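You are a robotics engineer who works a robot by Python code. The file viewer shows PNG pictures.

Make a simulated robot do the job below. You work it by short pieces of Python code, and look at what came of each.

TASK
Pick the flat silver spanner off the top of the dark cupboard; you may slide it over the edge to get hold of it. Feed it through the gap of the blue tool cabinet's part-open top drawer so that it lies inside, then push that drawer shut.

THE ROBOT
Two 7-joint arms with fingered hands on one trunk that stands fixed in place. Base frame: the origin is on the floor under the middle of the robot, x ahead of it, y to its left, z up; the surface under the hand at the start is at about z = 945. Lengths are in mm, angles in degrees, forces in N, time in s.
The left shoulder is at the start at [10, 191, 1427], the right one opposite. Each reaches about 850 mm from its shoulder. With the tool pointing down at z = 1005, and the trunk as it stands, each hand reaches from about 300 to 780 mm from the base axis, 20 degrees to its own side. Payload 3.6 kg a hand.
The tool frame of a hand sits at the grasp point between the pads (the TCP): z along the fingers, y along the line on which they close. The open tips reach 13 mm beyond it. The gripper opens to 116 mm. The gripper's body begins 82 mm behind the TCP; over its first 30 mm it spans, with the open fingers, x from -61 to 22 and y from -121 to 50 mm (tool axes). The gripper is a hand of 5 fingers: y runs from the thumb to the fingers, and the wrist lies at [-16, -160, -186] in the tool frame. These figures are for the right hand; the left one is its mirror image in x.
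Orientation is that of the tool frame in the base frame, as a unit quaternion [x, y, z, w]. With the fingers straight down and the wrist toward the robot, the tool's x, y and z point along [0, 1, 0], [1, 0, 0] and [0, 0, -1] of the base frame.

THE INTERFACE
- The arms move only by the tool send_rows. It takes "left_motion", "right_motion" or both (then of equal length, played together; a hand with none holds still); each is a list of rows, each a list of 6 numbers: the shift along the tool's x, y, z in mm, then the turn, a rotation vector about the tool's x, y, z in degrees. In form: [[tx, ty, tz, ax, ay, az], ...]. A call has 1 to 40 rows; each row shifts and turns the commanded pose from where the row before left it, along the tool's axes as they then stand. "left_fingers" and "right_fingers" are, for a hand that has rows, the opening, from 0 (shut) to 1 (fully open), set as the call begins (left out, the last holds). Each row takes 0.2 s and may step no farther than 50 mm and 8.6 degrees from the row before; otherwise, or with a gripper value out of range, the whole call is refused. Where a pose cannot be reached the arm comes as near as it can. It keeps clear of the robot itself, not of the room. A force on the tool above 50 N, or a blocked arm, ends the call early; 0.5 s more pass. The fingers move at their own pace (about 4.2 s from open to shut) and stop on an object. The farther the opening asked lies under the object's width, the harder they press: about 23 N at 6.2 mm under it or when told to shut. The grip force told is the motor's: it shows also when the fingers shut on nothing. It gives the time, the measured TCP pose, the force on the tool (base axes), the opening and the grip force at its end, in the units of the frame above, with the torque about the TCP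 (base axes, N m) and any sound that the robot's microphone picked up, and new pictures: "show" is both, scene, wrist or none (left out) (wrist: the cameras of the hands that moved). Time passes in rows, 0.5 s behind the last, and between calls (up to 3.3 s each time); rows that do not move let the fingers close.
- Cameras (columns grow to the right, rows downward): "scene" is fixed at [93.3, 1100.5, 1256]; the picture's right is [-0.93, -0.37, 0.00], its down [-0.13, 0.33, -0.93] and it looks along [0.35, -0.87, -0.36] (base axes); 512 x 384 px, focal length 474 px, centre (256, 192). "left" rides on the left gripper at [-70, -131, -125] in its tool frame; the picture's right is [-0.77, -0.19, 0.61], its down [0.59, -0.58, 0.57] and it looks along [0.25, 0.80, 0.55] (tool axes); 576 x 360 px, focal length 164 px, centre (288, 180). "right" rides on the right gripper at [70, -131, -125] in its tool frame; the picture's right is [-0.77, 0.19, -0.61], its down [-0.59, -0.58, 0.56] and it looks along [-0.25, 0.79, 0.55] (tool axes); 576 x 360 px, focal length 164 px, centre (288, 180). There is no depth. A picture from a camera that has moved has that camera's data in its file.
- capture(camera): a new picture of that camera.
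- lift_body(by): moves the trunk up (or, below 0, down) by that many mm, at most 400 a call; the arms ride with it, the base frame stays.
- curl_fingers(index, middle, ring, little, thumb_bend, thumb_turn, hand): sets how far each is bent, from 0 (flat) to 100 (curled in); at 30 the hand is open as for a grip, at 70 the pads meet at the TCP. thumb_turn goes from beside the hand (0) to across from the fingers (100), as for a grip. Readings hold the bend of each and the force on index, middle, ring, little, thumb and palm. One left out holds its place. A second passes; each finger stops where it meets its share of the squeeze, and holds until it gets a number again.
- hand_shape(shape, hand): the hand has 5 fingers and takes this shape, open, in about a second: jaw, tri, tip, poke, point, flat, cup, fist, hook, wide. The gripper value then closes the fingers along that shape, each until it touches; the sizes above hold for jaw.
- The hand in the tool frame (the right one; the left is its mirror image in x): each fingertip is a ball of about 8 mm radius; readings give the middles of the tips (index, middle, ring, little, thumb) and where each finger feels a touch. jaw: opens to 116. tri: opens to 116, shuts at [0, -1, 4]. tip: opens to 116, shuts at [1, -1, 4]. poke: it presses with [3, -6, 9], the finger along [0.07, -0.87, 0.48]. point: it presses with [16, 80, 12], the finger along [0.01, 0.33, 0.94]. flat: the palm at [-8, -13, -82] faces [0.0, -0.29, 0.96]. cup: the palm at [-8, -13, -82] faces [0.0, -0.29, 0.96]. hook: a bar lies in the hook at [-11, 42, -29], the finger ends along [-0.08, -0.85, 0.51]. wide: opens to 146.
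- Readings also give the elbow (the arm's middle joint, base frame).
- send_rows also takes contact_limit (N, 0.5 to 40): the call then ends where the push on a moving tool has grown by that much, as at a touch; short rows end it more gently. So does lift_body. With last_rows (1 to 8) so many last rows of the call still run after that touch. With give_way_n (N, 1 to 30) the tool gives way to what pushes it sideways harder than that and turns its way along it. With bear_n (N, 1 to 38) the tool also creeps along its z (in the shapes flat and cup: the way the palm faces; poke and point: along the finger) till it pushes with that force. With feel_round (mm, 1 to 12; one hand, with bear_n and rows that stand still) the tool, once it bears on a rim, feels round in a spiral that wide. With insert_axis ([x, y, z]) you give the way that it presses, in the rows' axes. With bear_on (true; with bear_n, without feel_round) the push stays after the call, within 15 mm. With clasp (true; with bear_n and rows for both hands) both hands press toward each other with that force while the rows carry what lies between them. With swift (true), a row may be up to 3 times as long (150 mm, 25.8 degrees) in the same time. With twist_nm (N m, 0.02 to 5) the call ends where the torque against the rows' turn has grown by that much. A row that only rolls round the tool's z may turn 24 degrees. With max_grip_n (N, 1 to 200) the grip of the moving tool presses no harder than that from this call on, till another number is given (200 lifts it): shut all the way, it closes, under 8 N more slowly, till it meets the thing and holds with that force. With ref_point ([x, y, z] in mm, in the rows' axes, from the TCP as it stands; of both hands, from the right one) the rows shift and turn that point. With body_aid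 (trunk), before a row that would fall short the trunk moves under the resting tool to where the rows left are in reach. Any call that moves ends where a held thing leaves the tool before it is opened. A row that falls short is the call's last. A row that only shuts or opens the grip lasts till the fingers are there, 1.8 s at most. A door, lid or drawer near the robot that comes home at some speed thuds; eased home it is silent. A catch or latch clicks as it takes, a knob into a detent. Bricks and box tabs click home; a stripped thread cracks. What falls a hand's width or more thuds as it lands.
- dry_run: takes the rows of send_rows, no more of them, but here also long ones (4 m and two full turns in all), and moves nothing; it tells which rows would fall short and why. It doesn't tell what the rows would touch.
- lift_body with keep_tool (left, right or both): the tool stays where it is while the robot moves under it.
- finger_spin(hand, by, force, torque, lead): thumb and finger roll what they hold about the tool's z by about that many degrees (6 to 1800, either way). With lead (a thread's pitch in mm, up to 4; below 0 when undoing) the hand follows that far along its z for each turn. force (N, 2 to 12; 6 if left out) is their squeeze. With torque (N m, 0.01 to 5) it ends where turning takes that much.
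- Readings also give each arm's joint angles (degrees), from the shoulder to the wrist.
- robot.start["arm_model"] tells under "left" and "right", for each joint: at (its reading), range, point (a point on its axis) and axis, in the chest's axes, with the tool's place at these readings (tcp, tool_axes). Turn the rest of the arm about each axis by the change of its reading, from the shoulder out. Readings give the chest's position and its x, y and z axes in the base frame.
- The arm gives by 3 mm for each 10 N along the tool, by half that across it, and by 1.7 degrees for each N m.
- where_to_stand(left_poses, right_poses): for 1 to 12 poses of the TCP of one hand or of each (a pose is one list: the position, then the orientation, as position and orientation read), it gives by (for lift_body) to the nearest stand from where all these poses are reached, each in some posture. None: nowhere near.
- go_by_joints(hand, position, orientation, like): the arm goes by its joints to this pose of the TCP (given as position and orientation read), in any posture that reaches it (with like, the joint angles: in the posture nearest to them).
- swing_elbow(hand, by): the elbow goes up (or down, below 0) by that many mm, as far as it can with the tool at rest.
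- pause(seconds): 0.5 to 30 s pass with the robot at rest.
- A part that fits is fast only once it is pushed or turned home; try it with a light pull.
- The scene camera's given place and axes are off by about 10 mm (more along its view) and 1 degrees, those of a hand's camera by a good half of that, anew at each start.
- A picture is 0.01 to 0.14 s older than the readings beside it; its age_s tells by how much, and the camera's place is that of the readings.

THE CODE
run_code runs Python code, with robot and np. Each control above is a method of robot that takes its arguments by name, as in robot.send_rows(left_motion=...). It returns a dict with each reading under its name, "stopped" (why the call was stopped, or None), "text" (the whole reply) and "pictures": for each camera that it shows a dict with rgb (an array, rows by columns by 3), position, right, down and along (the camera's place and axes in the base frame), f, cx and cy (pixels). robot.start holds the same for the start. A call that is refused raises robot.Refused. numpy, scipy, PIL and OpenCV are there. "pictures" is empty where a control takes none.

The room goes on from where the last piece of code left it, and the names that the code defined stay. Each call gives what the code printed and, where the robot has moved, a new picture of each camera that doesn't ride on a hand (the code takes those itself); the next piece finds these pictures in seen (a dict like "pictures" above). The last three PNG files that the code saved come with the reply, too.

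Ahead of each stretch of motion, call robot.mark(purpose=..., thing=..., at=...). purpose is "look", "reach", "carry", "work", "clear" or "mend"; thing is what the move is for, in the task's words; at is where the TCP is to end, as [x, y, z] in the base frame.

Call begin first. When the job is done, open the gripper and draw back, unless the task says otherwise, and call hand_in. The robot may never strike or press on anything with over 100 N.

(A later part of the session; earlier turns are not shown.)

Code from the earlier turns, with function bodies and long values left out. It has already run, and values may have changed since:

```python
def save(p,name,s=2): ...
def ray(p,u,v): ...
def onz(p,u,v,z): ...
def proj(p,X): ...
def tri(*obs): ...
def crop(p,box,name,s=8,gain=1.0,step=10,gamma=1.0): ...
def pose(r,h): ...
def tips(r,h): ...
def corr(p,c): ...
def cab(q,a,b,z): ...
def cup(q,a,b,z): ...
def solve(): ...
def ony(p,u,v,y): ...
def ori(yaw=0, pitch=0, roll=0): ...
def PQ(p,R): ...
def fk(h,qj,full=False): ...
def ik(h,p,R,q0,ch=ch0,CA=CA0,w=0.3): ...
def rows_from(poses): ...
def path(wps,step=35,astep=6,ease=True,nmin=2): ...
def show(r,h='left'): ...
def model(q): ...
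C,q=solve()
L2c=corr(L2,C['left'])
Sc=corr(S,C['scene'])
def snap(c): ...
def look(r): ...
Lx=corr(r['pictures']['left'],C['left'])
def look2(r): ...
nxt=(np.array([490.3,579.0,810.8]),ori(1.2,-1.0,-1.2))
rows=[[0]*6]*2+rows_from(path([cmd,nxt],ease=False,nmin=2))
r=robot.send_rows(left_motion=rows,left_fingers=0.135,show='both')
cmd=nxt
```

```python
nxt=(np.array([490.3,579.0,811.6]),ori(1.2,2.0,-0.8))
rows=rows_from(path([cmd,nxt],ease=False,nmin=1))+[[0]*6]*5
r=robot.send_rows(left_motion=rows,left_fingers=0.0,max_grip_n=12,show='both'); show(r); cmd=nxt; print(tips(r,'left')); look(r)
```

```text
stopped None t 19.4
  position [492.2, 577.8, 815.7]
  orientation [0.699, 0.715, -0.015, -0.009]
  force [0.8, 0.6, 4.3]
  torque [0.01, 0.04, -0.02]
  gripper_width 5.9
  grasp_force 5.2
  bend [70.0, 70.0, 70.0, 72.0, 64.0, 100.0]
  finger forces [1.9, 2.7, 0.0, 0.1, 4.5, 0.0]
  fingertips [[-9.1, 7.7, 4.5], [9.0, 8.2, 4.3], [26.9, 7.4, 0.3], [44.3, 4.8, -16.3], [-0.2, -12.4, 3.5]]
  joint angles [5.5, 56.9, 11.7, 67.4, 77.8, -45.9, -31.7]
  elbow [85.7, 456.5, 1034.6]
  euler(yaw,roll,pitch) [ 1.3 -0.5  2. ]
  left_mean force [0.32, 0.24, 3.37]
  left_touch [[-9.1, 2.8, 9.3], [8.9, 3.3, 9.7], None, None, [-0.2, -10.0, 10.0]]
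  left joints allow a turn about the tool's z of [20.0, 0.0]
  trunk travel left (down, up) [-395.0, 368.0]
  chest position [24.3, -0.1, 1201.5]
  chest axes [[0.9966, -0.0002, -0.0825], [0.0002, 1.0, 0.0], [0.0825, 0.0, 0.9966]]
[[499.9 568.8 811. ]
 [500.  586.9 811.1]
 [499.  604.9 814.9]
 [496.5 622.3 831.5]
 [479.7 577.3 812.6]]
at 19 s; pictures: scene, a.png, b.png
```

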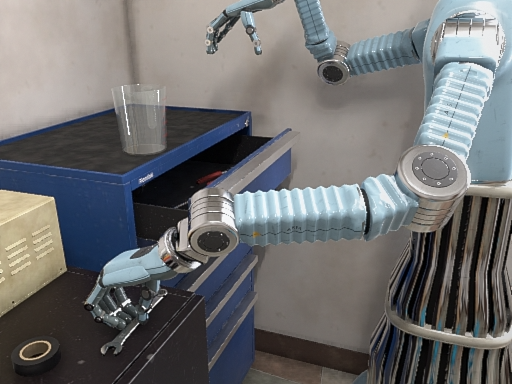

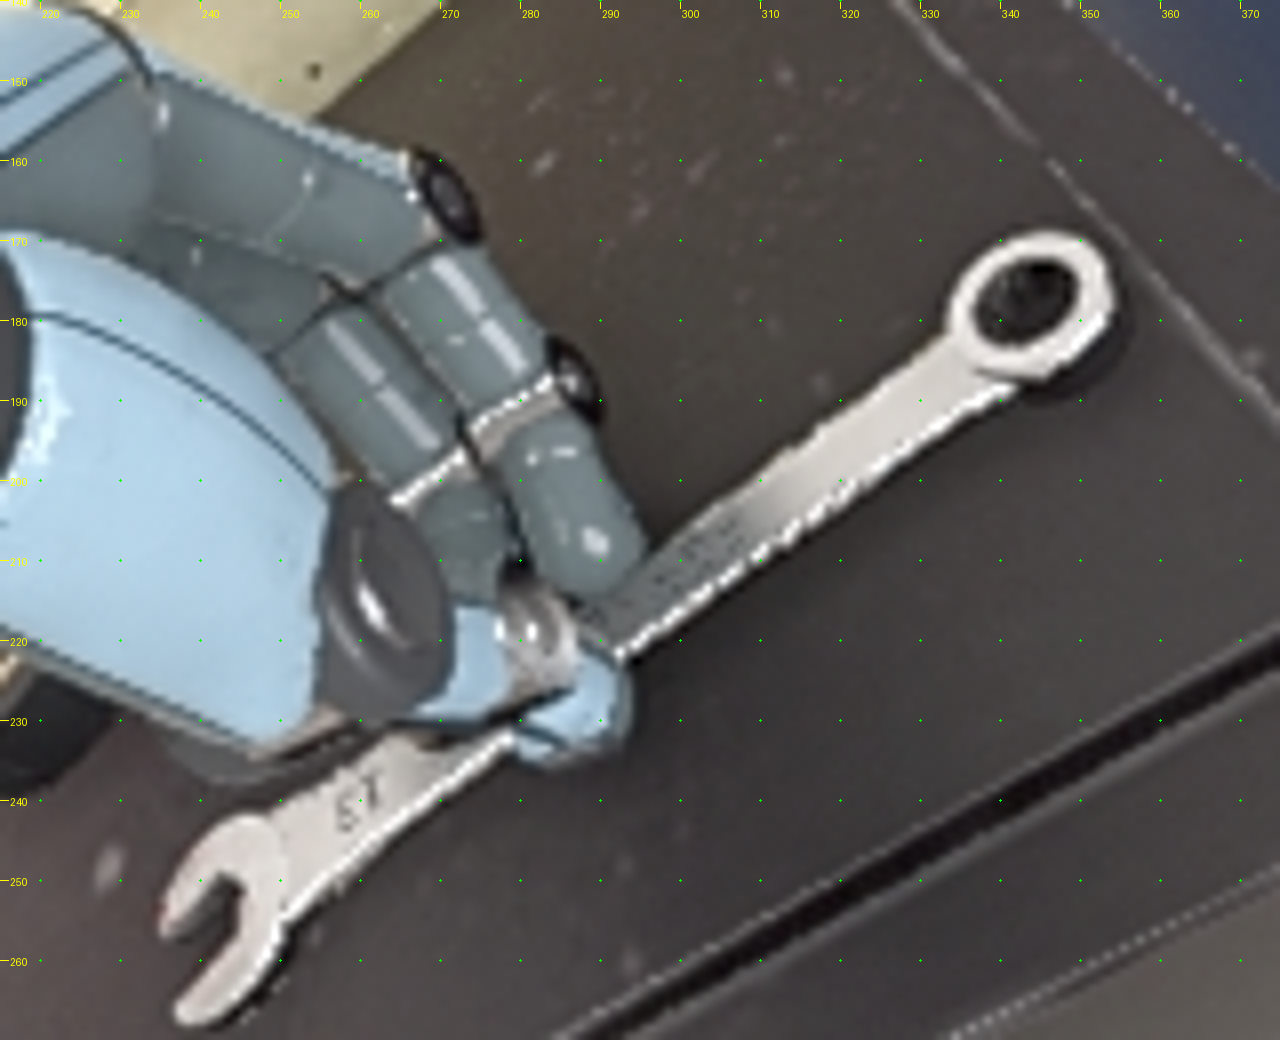

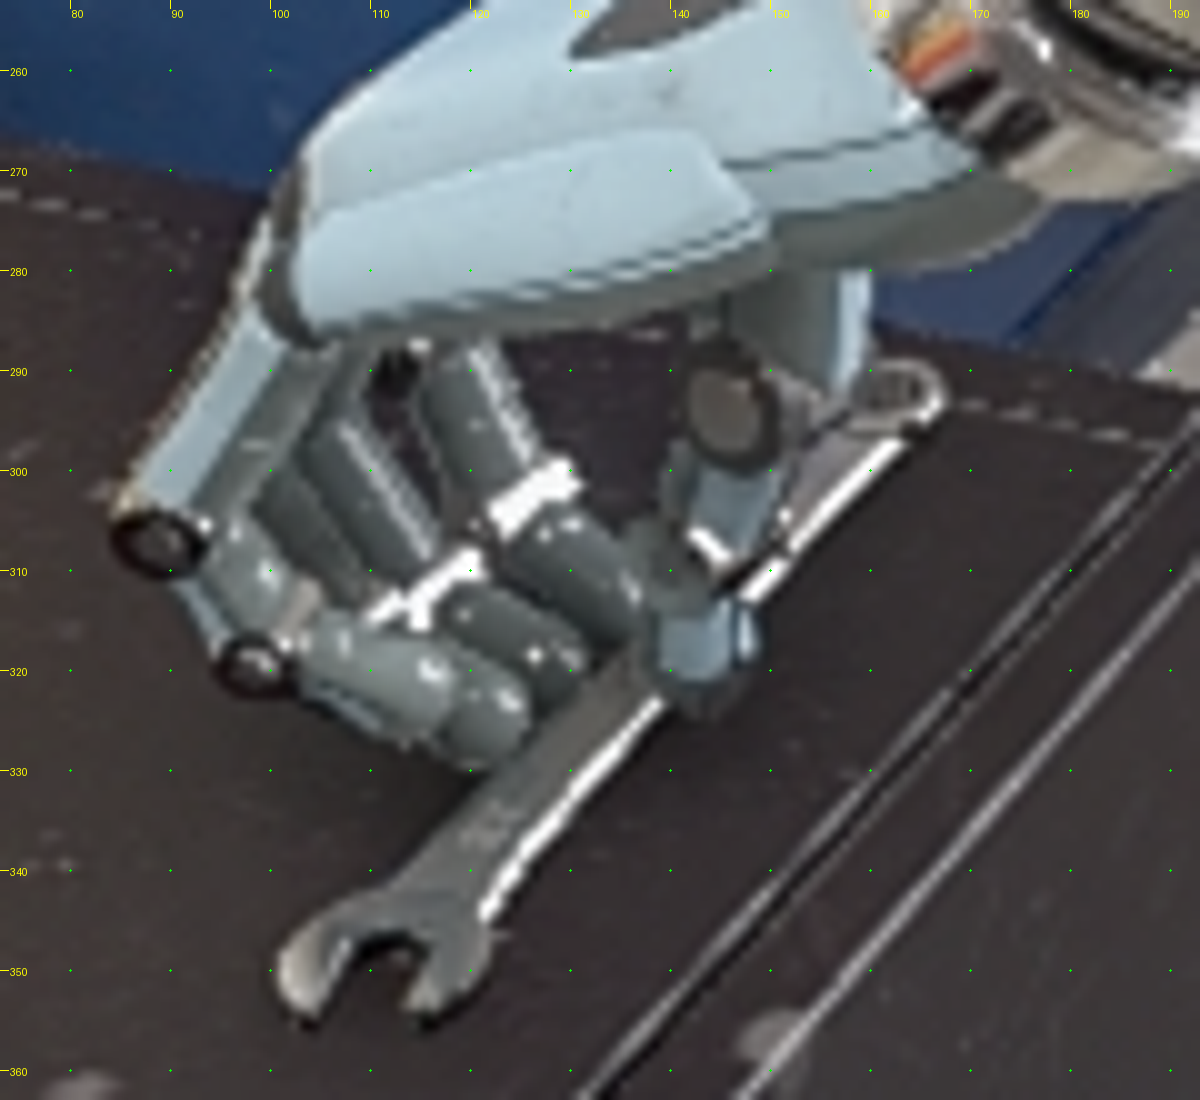

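```python
Lx=corr(r['pictures']['left'],C['left'])
print('ring',onz(Lx,343.6,178,q['uH']+9),'edge',onz(Lx,370,147,q['uH']),[onz(L2c,*uv,q['uH']) for uv in [(377,185),(410,218),(423,231.5)]])
robot.mark(purpose='work',thing='flat silver spanner',at=[490,485,812])
nxt=(np.array([490.3,486.0,810.3]),ori(1.2,2.0,-0.8))
rows=rows_from(path([cmd,nxt],step=13))
r=robot.send_rows(left_motion=rows,show='both'); show(r); cmd=nxt; print(tips(r,'left')); look(r); r7=r
save(r['pictures']['left'],'c.png',2)
```

```text
ring [491.  499.2 808.3] edge [515.1 457.5 799.3] [array([522.4, 468. , 799.3]), array([461.5, 466.9, 799.3]), array([443.5, 467. , 799.3])]
stopped None t 21.9
  position [491.1, 486.5, 813.9]
  orientation [0.698, 0.716, -0.015, -0.009]
  force [0.6, 1.6, 3.8]
  torque [0.02, 0.02, -0.02]
  gripper_width 9.7
  grasp_force 5.2
  bend [70.0, 70.0, 71.0, 72.0, 64.0, 100.0]
  finger forces [1.1, 2.8, 0.0, 0.0, 3.9, 0.1]
  fingertips [[-9.5, 7.2, 4.4], [10.1, 8.3, 3.2], [27.2, 5.5, -0.3], [44.3, 4.8, -16.3], [-0.2, -12.4, 3.5]]
  joint angles [-1.1, 53.6, 8.8, 89.4, 59.1, -45.0, -6.5]
  elbow [53.7, 445.7, 1018.5]
  euler(yaw,roll,pitch) [ 1.5 -0.5  2. ]
  left_touch [[-9.1, 1.3, 10.6], [5.6, 2.0, 10.6], None, None, [1.5, -9.8, 9.0]]
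  left joints allow a turn about the tool's z of [50.0, -130.0]
  trunk travel left (down, up) [-395.0, 368.0]
  chest position [24.2, 0.1, 1201.5]
  chest axes [[0.9966, 0.0, -0.0824], [0.0, 1.0, -0.0001], [0.0824, 0.0001, 0.9966]]
[[498.4 477.1 809.3]
 [499.  496.8 810.3]
 [495.9 513.8 813.8]
 [495.3 531.1 829.7]
 [478.6 486.  810.8]]
at 22 s; pictures: scene, a.png, b.png, c.png
```

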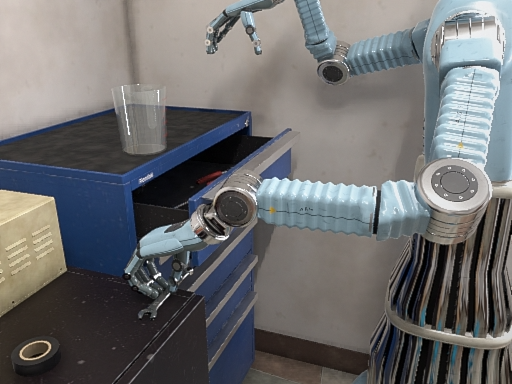

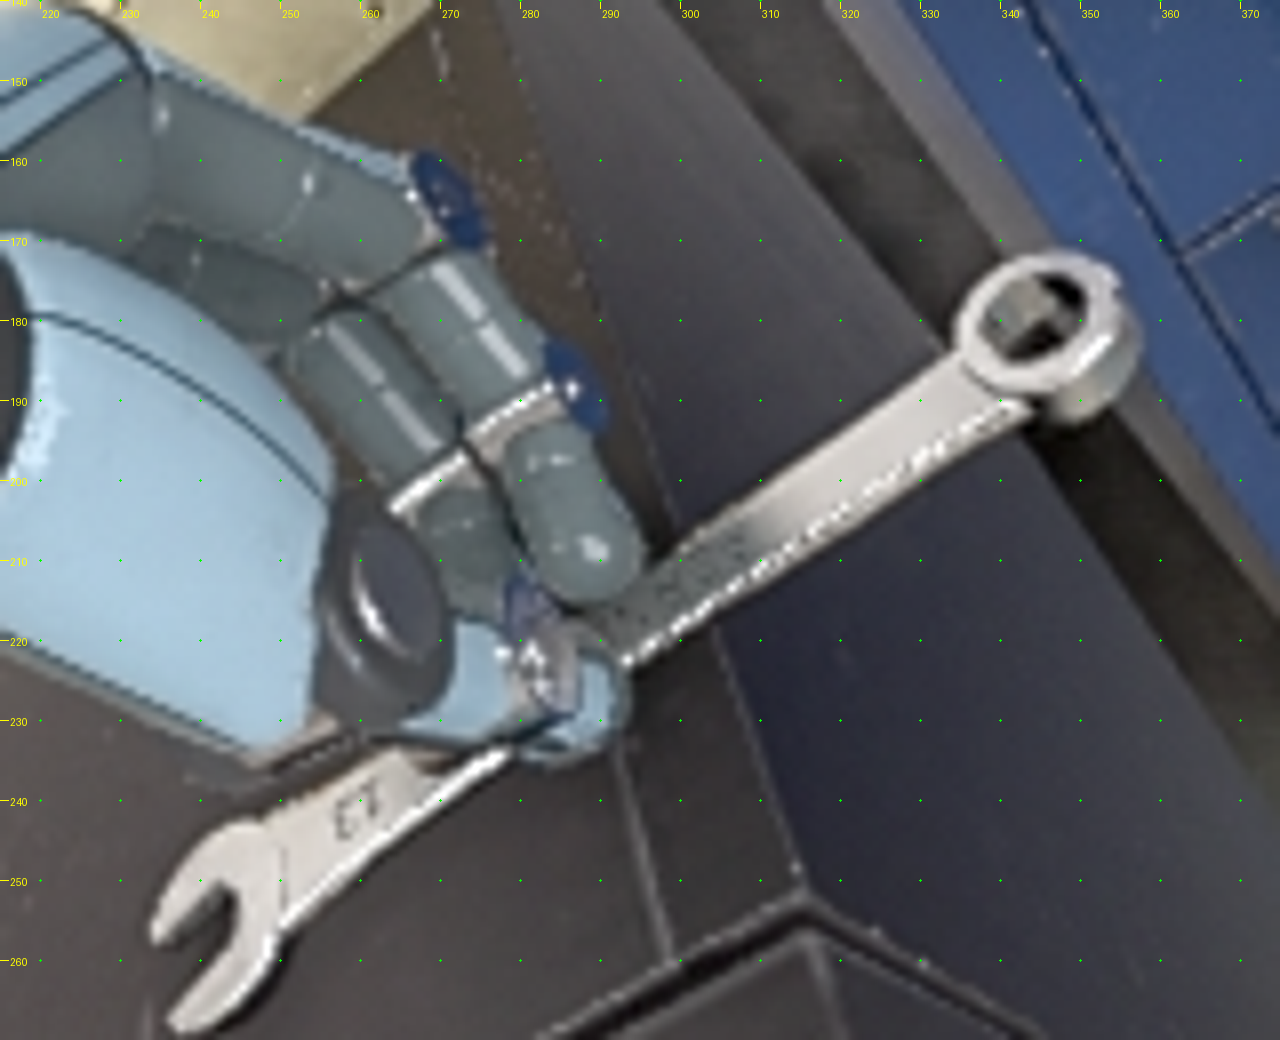

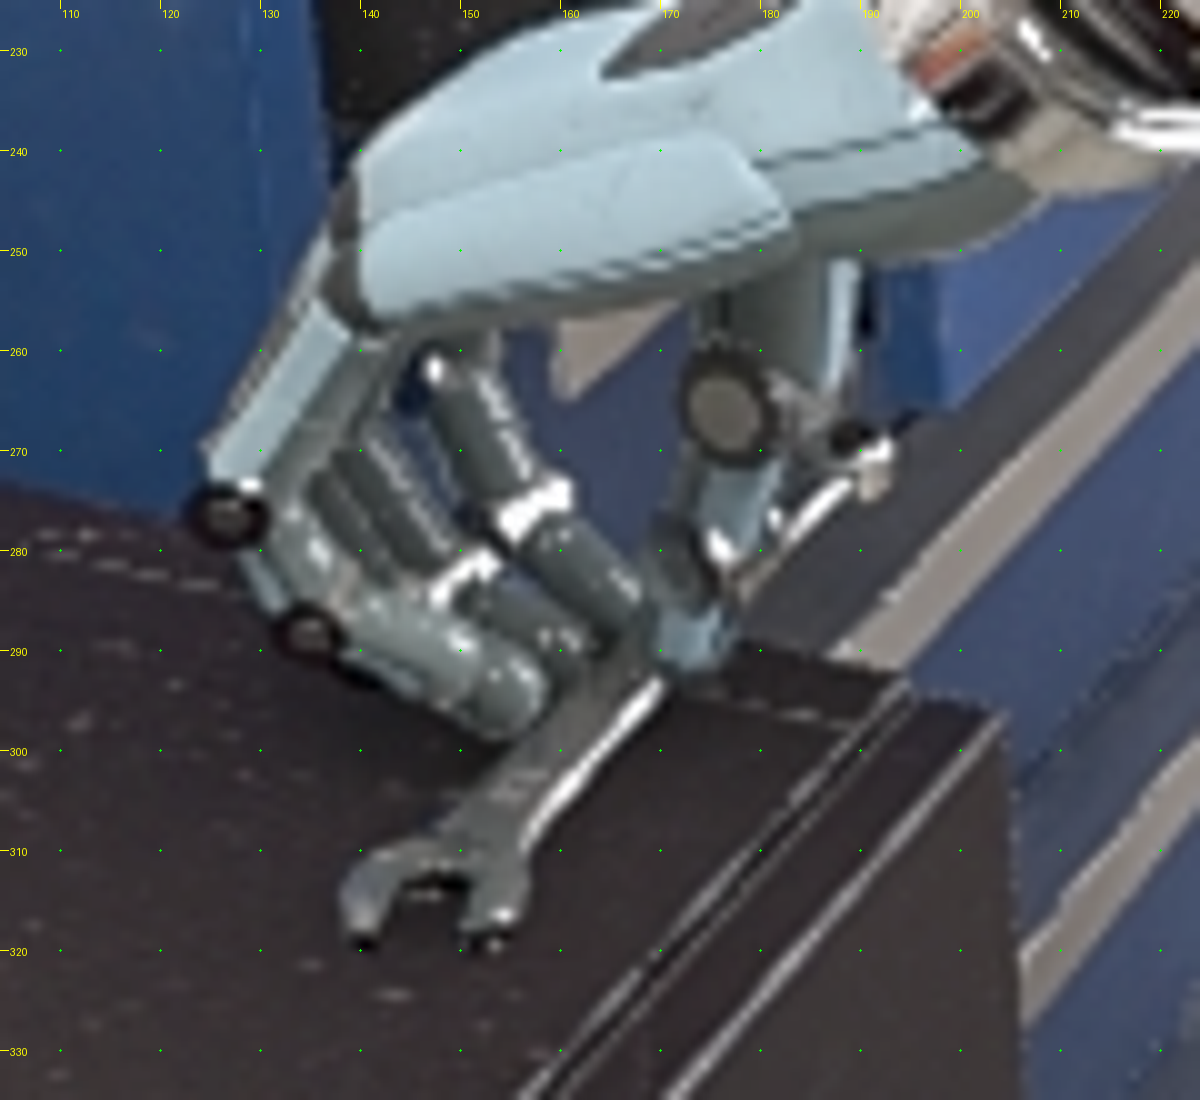

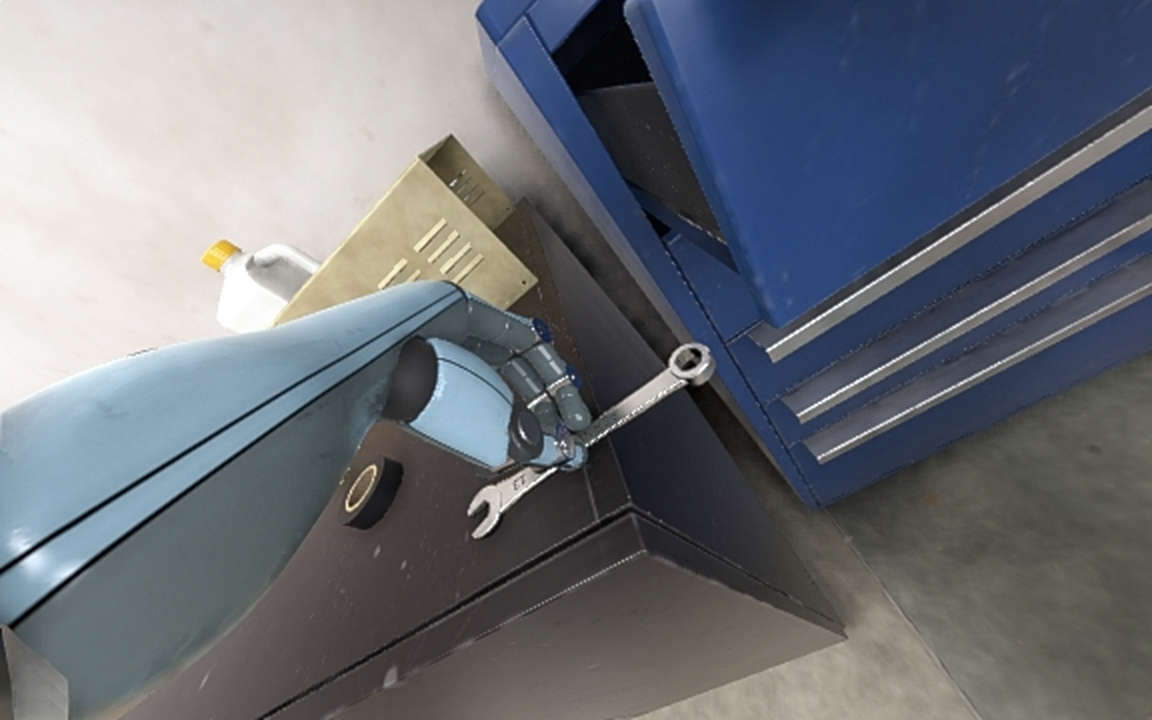

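```python
robot.mark(purpose='reach',thing='flat silver spanner',at=[488.5,446,805])
Rg3=ori(1.5,0,0)
w1=(np.array([490.0,486.0,818.5]),cmd[1]); nxt=(np.array([488.8,446.0,820.0]),Rg3)
rows=rows_from(path([cmd,w1],ease=False,nmin=3,step=3))+rows_from(path([w1,nxt],step=12))
r=robot.send_rows(left_motion=rows,left_fingers=0.22,max_grip_n=20); cmd=nxt; print(r['stopped'])
r=robot.curl_fingers(hand='left',ring=92,little=92); show(r); print(tips(r,'left')); r=look2(r); r8=r
```

```text
None
stopped None t 25.1
  position [488.5, 447.2, 820.6]
  orientation [0.697, 0.717, 0.001, -0.001]
  force [-0.2, 0.4, 0.2]
  torque [0.0, -0.01, 0.01]
  gripper_width 28.3
  grasp_force 0.1
  bend [61.0, 61.0, 76.0, 75.0, 65.0, 100.0]
  finger forces [0.0, 0.0, 0.0, 0.0, 0.0, 0.0]
  fingertips [[-9.2, 21.3, 3.4], [9.1, 19.6, 4.4], [27.8, -5.7, -11.0], [43.5, -0.2, -20.5], [0.7, -22.5, 4.5]]
  joint angles [-3.4, 50.4, 8.8, 98.7, 49.2, -46.4, 2.4]
  elbow [41.7, 436.8, 1005.0]
  euler(yaw,roll,pitch) [ 1.6  0.2 -0. ]
  left_mean force [-0.15, -0.25, 0.09]
  trunk travel left (down, up) [-395.0, 368.0]
  chest position [24.5, 0.2, 1201.5]
  chest axes [[0.9966, 0.0, -0.0827], [0.0, 1.0, -0.0003], [0.0827, 0.0003, 0.9966]]
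[[510.1 438.6 817.2]
 [507.8 456.9 816.2]
 [482.  474.8 831.7]
 [487.1 490.6 841.2]
 [466.  447.3 816.1]]
at 25 s; pictures: scene, a.png, b.png
```

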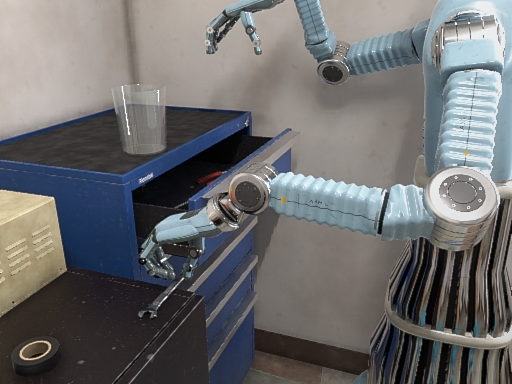

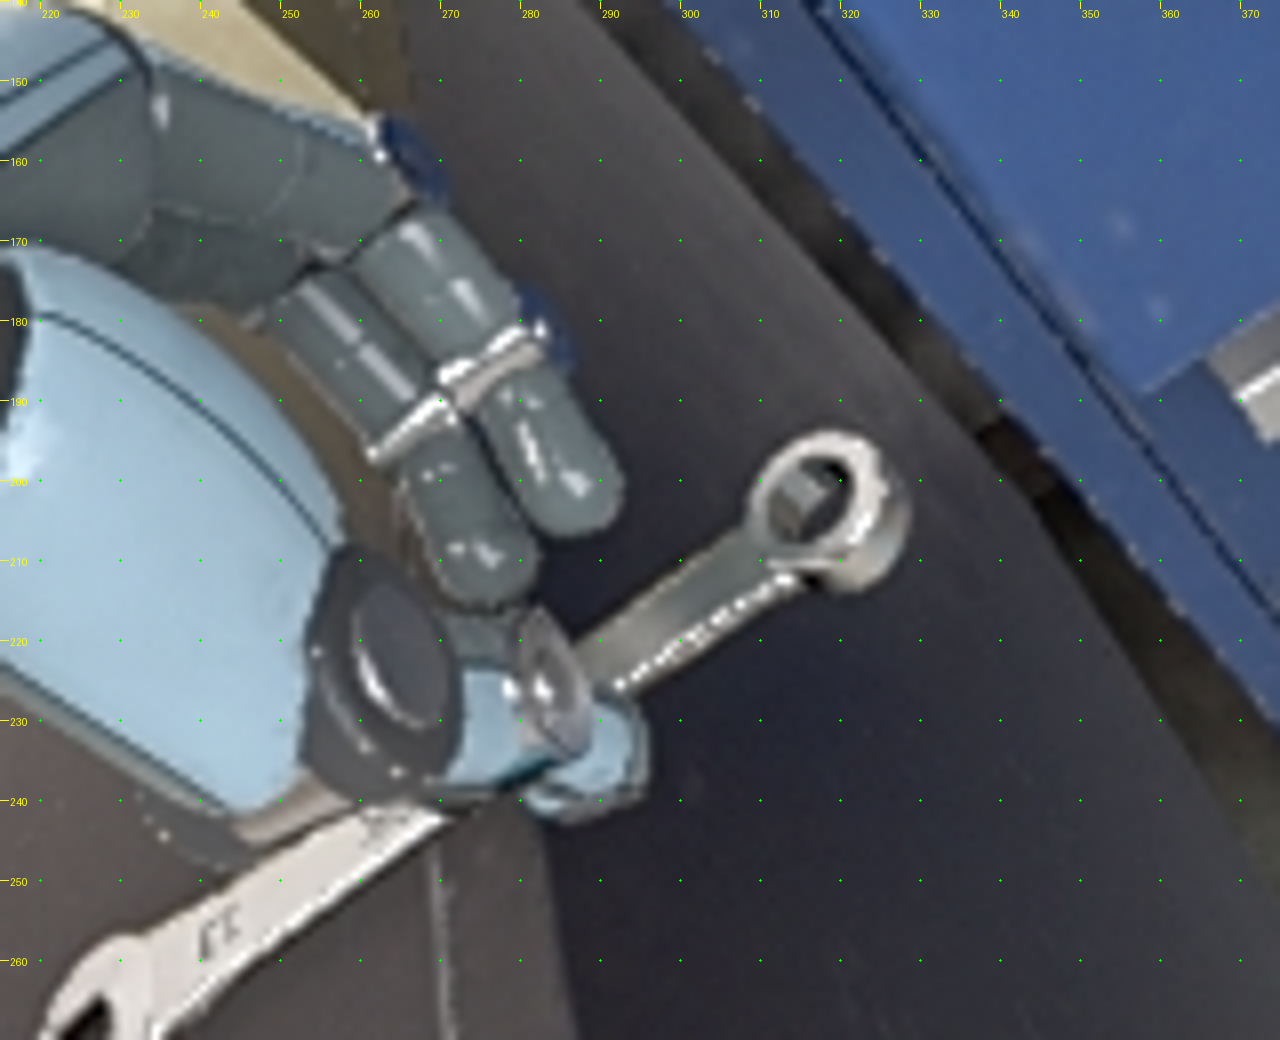

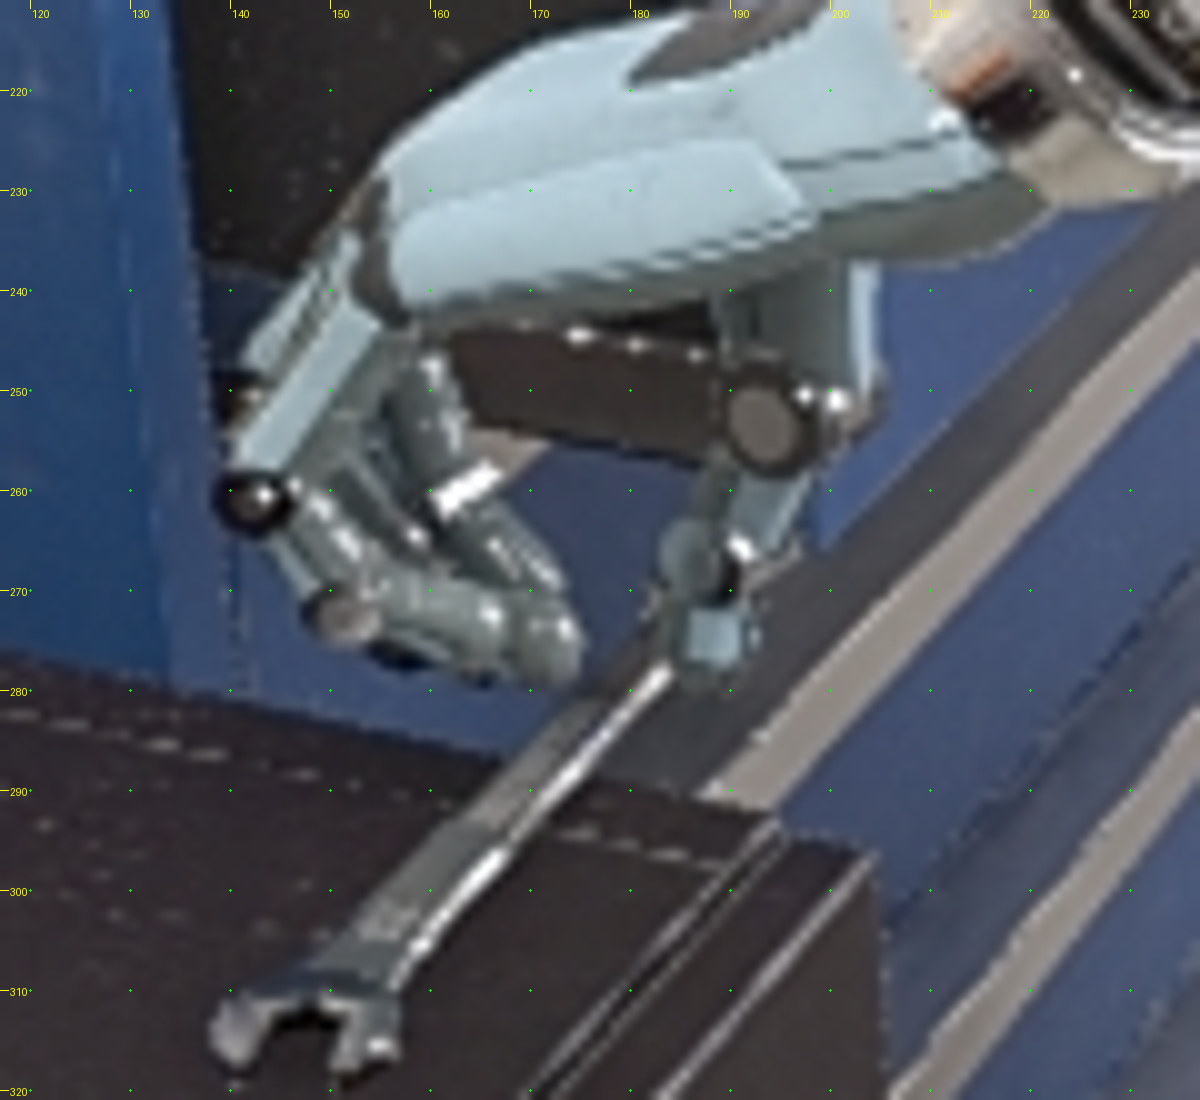

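```python
Lx=corr(r['pictures']['left'],C['left'])
for n,uv in {'far1':(290,218.3),'far2':(305,207.5),'far0':(245,249.3),'near1':(295,226),'near2':(308,217),'near0':(260,249.7)}.items(): print(n,onz(Lx,*uv,q['uH']+(3.5 if 'far' in n else 1.5)))
print('ring',onz(Lx,317,202,805),'edge',onz(Lx,285,257,799.3),onz(Lx,266,150,799.3))
print([proj(Lx,t) for t in tips(r,'left')])
print([onz(Sc,*uv,802) for uv in [(169.5,285),(177.5,285),(157.5,299),(166,299)]])
```

```text
far1 [496.5 446.7 802.8]
far2 [497.5 423.5 802.8]
far0 [495.5 525.2 802.8]
near1 [484.2 443.7 800.8]
near2 [484.8 424.7 800.8]
near0 [482.9 500.  800.8]
ring [492.1 406.8 805. ] edge [457.7 465.6 799.3] [718.1 469.5 799.3]
[array([285.9, 201.2]), array([275.4, 210.8]), array([256.5, 230.6]), array([240. , 230.6]), array([287.1, 236.2])]
[array([494.7, 465.6, 802. ]), array([481.2, 460.7, 802. ]), array([490.8, 511.8, 802. ]), array([477.1, 506.8, 802. ])]
at 25 s; pictures: none, as the robot has not moved
```

```python
w1=(np.array([490.2,444.5,814]),Rg3); nxt=(np.array([490.2,444.5,804.0]),Rg3)
rows=rows_from(path([cmd,w1,nxt],step=5))
r=robot.send_rows(left_motion=rows,contact_limit=3,show='both'); cmd=nxt; show(r); print(tips(r,'left'))
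crop(r['pictures']['left'],(215,140,375,270),'c.png',8,gamma=0.8)
if r['stopped'] is None and max(r['left_finger forces'])<0.4:
    r=robot.curl_fingers(hand='left',index=72,middle=72,thumb_bend=72); show(r); print(tips(r,'left'))
r=look2(r)
```

```text
stopped None t 26.6
  position [492.2, 446.5, 804.7]
  orientation [0.697, 0.717, 0.001, -0.001]
  force [0.2, -0.2, 0.2]
  torque [0.04, 0.0, -0.01]
  gripper_width 28.3
  grasp_force 0.0
  bend [61.0, 61.0, 89.0, 87.0, 60.0, 100.0]
  finger forces [0.1, 0.1, 0.0, 0.0, 0.1, 0.0]
  fingertips [[-9.2, 21.3, 3.4], [9.1, 19.6, 4.4], [26.5, -30.1, -36.4], [37.3, -24.8, -39.9], [0.7, -22.5, 4.5]]
  joint angles [-2.7, 49.0, 7.3, 96.6, 48.3, -44.6, 1.4]
  elbow [45.2, 431.9, 996.0]
  euler(yaw,roll,pitch) [ 1.6  0.2 -0. ]
  left joints allow a turn about the tool's z of [60.0, -130.0]
  trunk travel left (down, up) [-395.0, 368.0]
  chest position [24.5, 0.2, 1201.5]
  chest axes [[0.9966, 0.0, -0.0827], [0.0, 1.0, -0.0002], [0.0827, 0.0002, 0.9966]]
[[513.8 437.9 801.3]
 [511.5 456.2 800.3]
 [461.4 472.  841.2]
 [466.4 483.  844.7]
 [469.7 446.6 800.2]]
stopped None t 27.9
  position [492.1, 446.7, 804.5]
  orientation [0.697, 0.717, 0.001, -0.001]
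  force [0.4, -0.5, -0.6]
  torque [0.0, 0.01, -0.02]
  gripper_width 11.0
  grasp_force 10.3
  bend [72.0, 72.0, 92.0, 92.0, 62.0, 100.0]
  finger forces [6.0, 4.9, 0.1, 0.0, 11.0, 0.1]
  fingertips [[-8.2, 3.8, 2.3], [11.4, 2.3, 0.6], [26.6, -31.4, -43.3], [36.7, -29.1, -50.7], [-1.6, -21.4, 6.5]]
  joint angles [-2.7, 49.0, 7.3, 96.6, 48.4, -44.6, 1.4]
  elbow [43.7, 432.0, 997.8]
  euler(yaw,roll,pitch) [ 1.6  0.2 -0. ]
  left_mean force [0.07, 0.15, 0.03]
  left_touch [[-9.2, -2.2, 2.0], [10.7, -1.5, 3.0], None, None, [-0.4, -15.1, 2.9]]
  trunk travel left (down, up) [-395.0, 368.0]
  chest position [24.5, 0.2, 1201.5]
  chest axes [[0.9966, 0.0, -0.0828], [0.0, 1.0, -0.0003], [0.0828, 0.0003, 0.9966]]
[[496.1 438.6 802.2]
 [494.1 458.2 803.9]
 [460.  472.3 847.9]
 [462.  482.4 855.3]
 [470.8 444.5 798. ]]
at 28 s; pictures: scene, c.png, a.png, b.png
```

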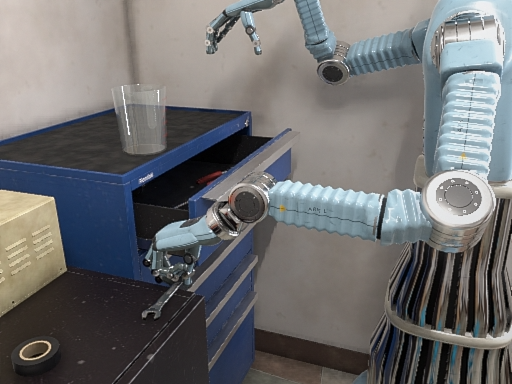

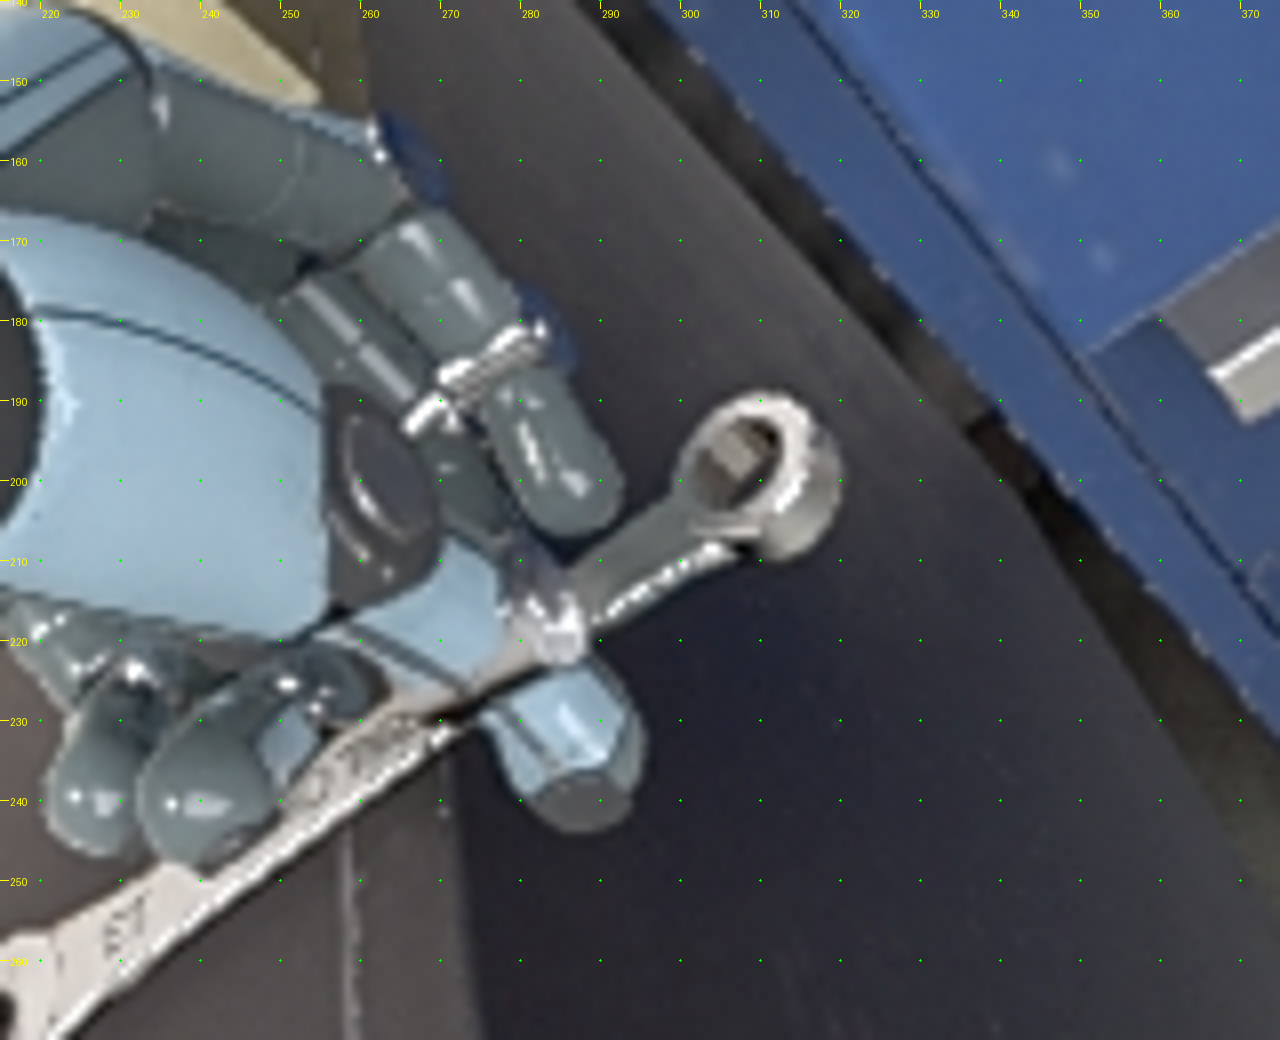

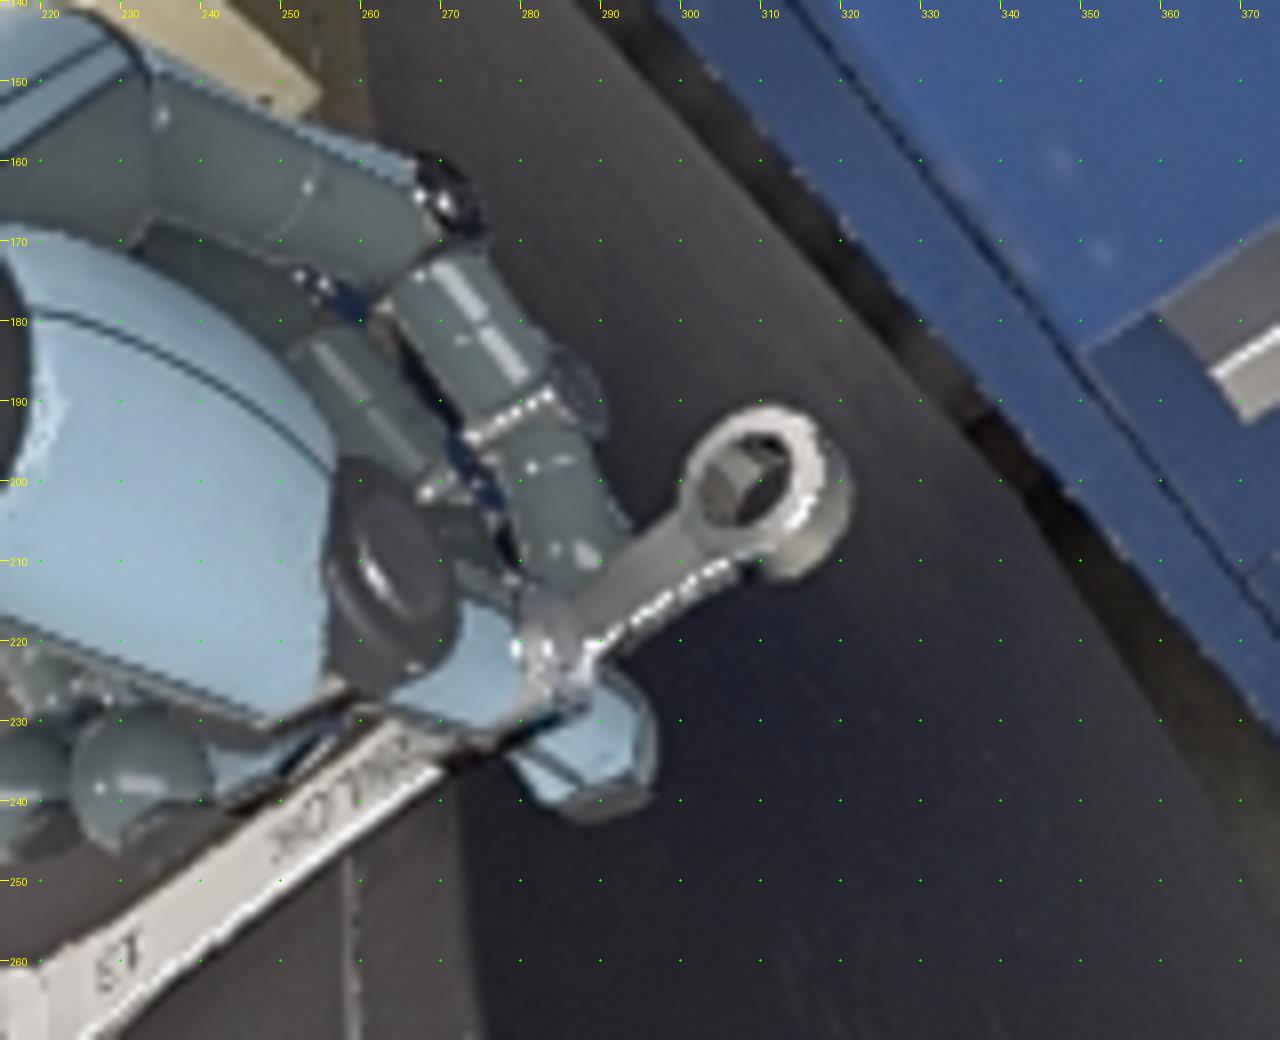

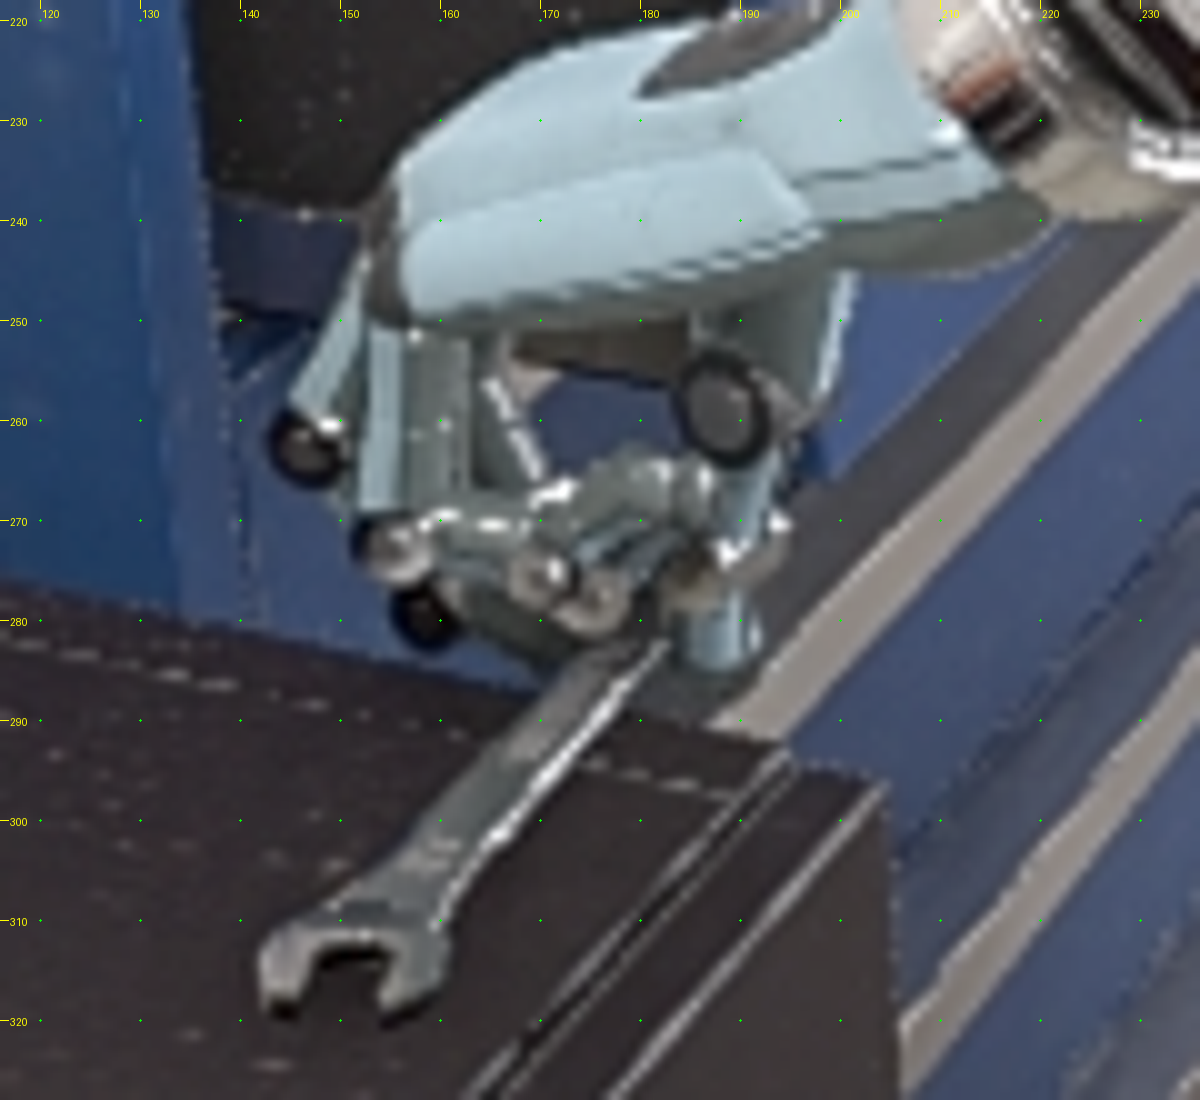

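```python
r9=r
robot.mark(purpose='carry',thing='flat silver spanner',at=[560,170,822])
nxt=(np.array([491,444.5,832.0]),Rg3)
rows=rows_from(path([cmd,nxt],step=10))
r=robot.send_rows(left_motion=rows,show='both'); cmd=nxt; show(r); print(tips(r,'left')); look(r); r10=r
crop(r['pictures']['left'],(170,150,350,310),'a.png',7,gamma=0.8)
crop(r9['pictures']['left'],(170,150,350,310),'c.png',7,gamma=0.8)
crop(r['pictures']['scene'],(120,150,290,325),'b.png',7,gamma=0.8)
```

```text
stopped None t 29.3
  position [490.5, 444.6, 832.4]
  orientation [0.697, 0.717, 0.001, 0.0]
  force [-0.3, -0.3, -0.3]
  torque [-0.04, -0.03, -0.03]
  gripper_width 10.7
  grasp_force 12.3
  bend [72.0, 72.0, 92.0, 92.0, 62.0, 100.0]
  finger forces [7.1, 5.0, 0.0, 0.0, 12.0, 0.0]
  fingertips [[-7.7, 3.2, 1.1], [9.4, 2.4, 0.9], [26.6, -31.4, -43.3], [36.7, -29.1, -50.7], [-0.7, -21.3, 5.6]]
  joint angles [-3.3, 51.4, 9.5, 100.1, 49.5, -47.9, 3.6]
  elbow [44.8, 443.0, 1009.4]
  euler(yaw,roll,pitch) [ 1.6  0.1 -0.1]
  left_touch [[-6.9, -3.9, 2.2], [9.9, -4.3, 2.1], None, None, [-0.9, -15.8, 2.0]]
  left joints allow a turn about the tool's z of [70.0, -140.0]
  trunk travel left (down, up) [-395.0, 368.0]
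  chest position [24.6, 0.2, 1201.5]
  chest axes [[0.9966, 0.0, -0.0828], [0.0, 1.0, -0.0003], [0.0828, 0.0003, 0.9966]]
[[493.9 437.  831.3]
 [492.6 454.1 831.5]
 [458.3 470.2 875.7]
 [460.3 480.4 883.1]
 [469.2 443.3 826.8]]
at 29 s; pictures: scene, a.png, c.png, b.png
```

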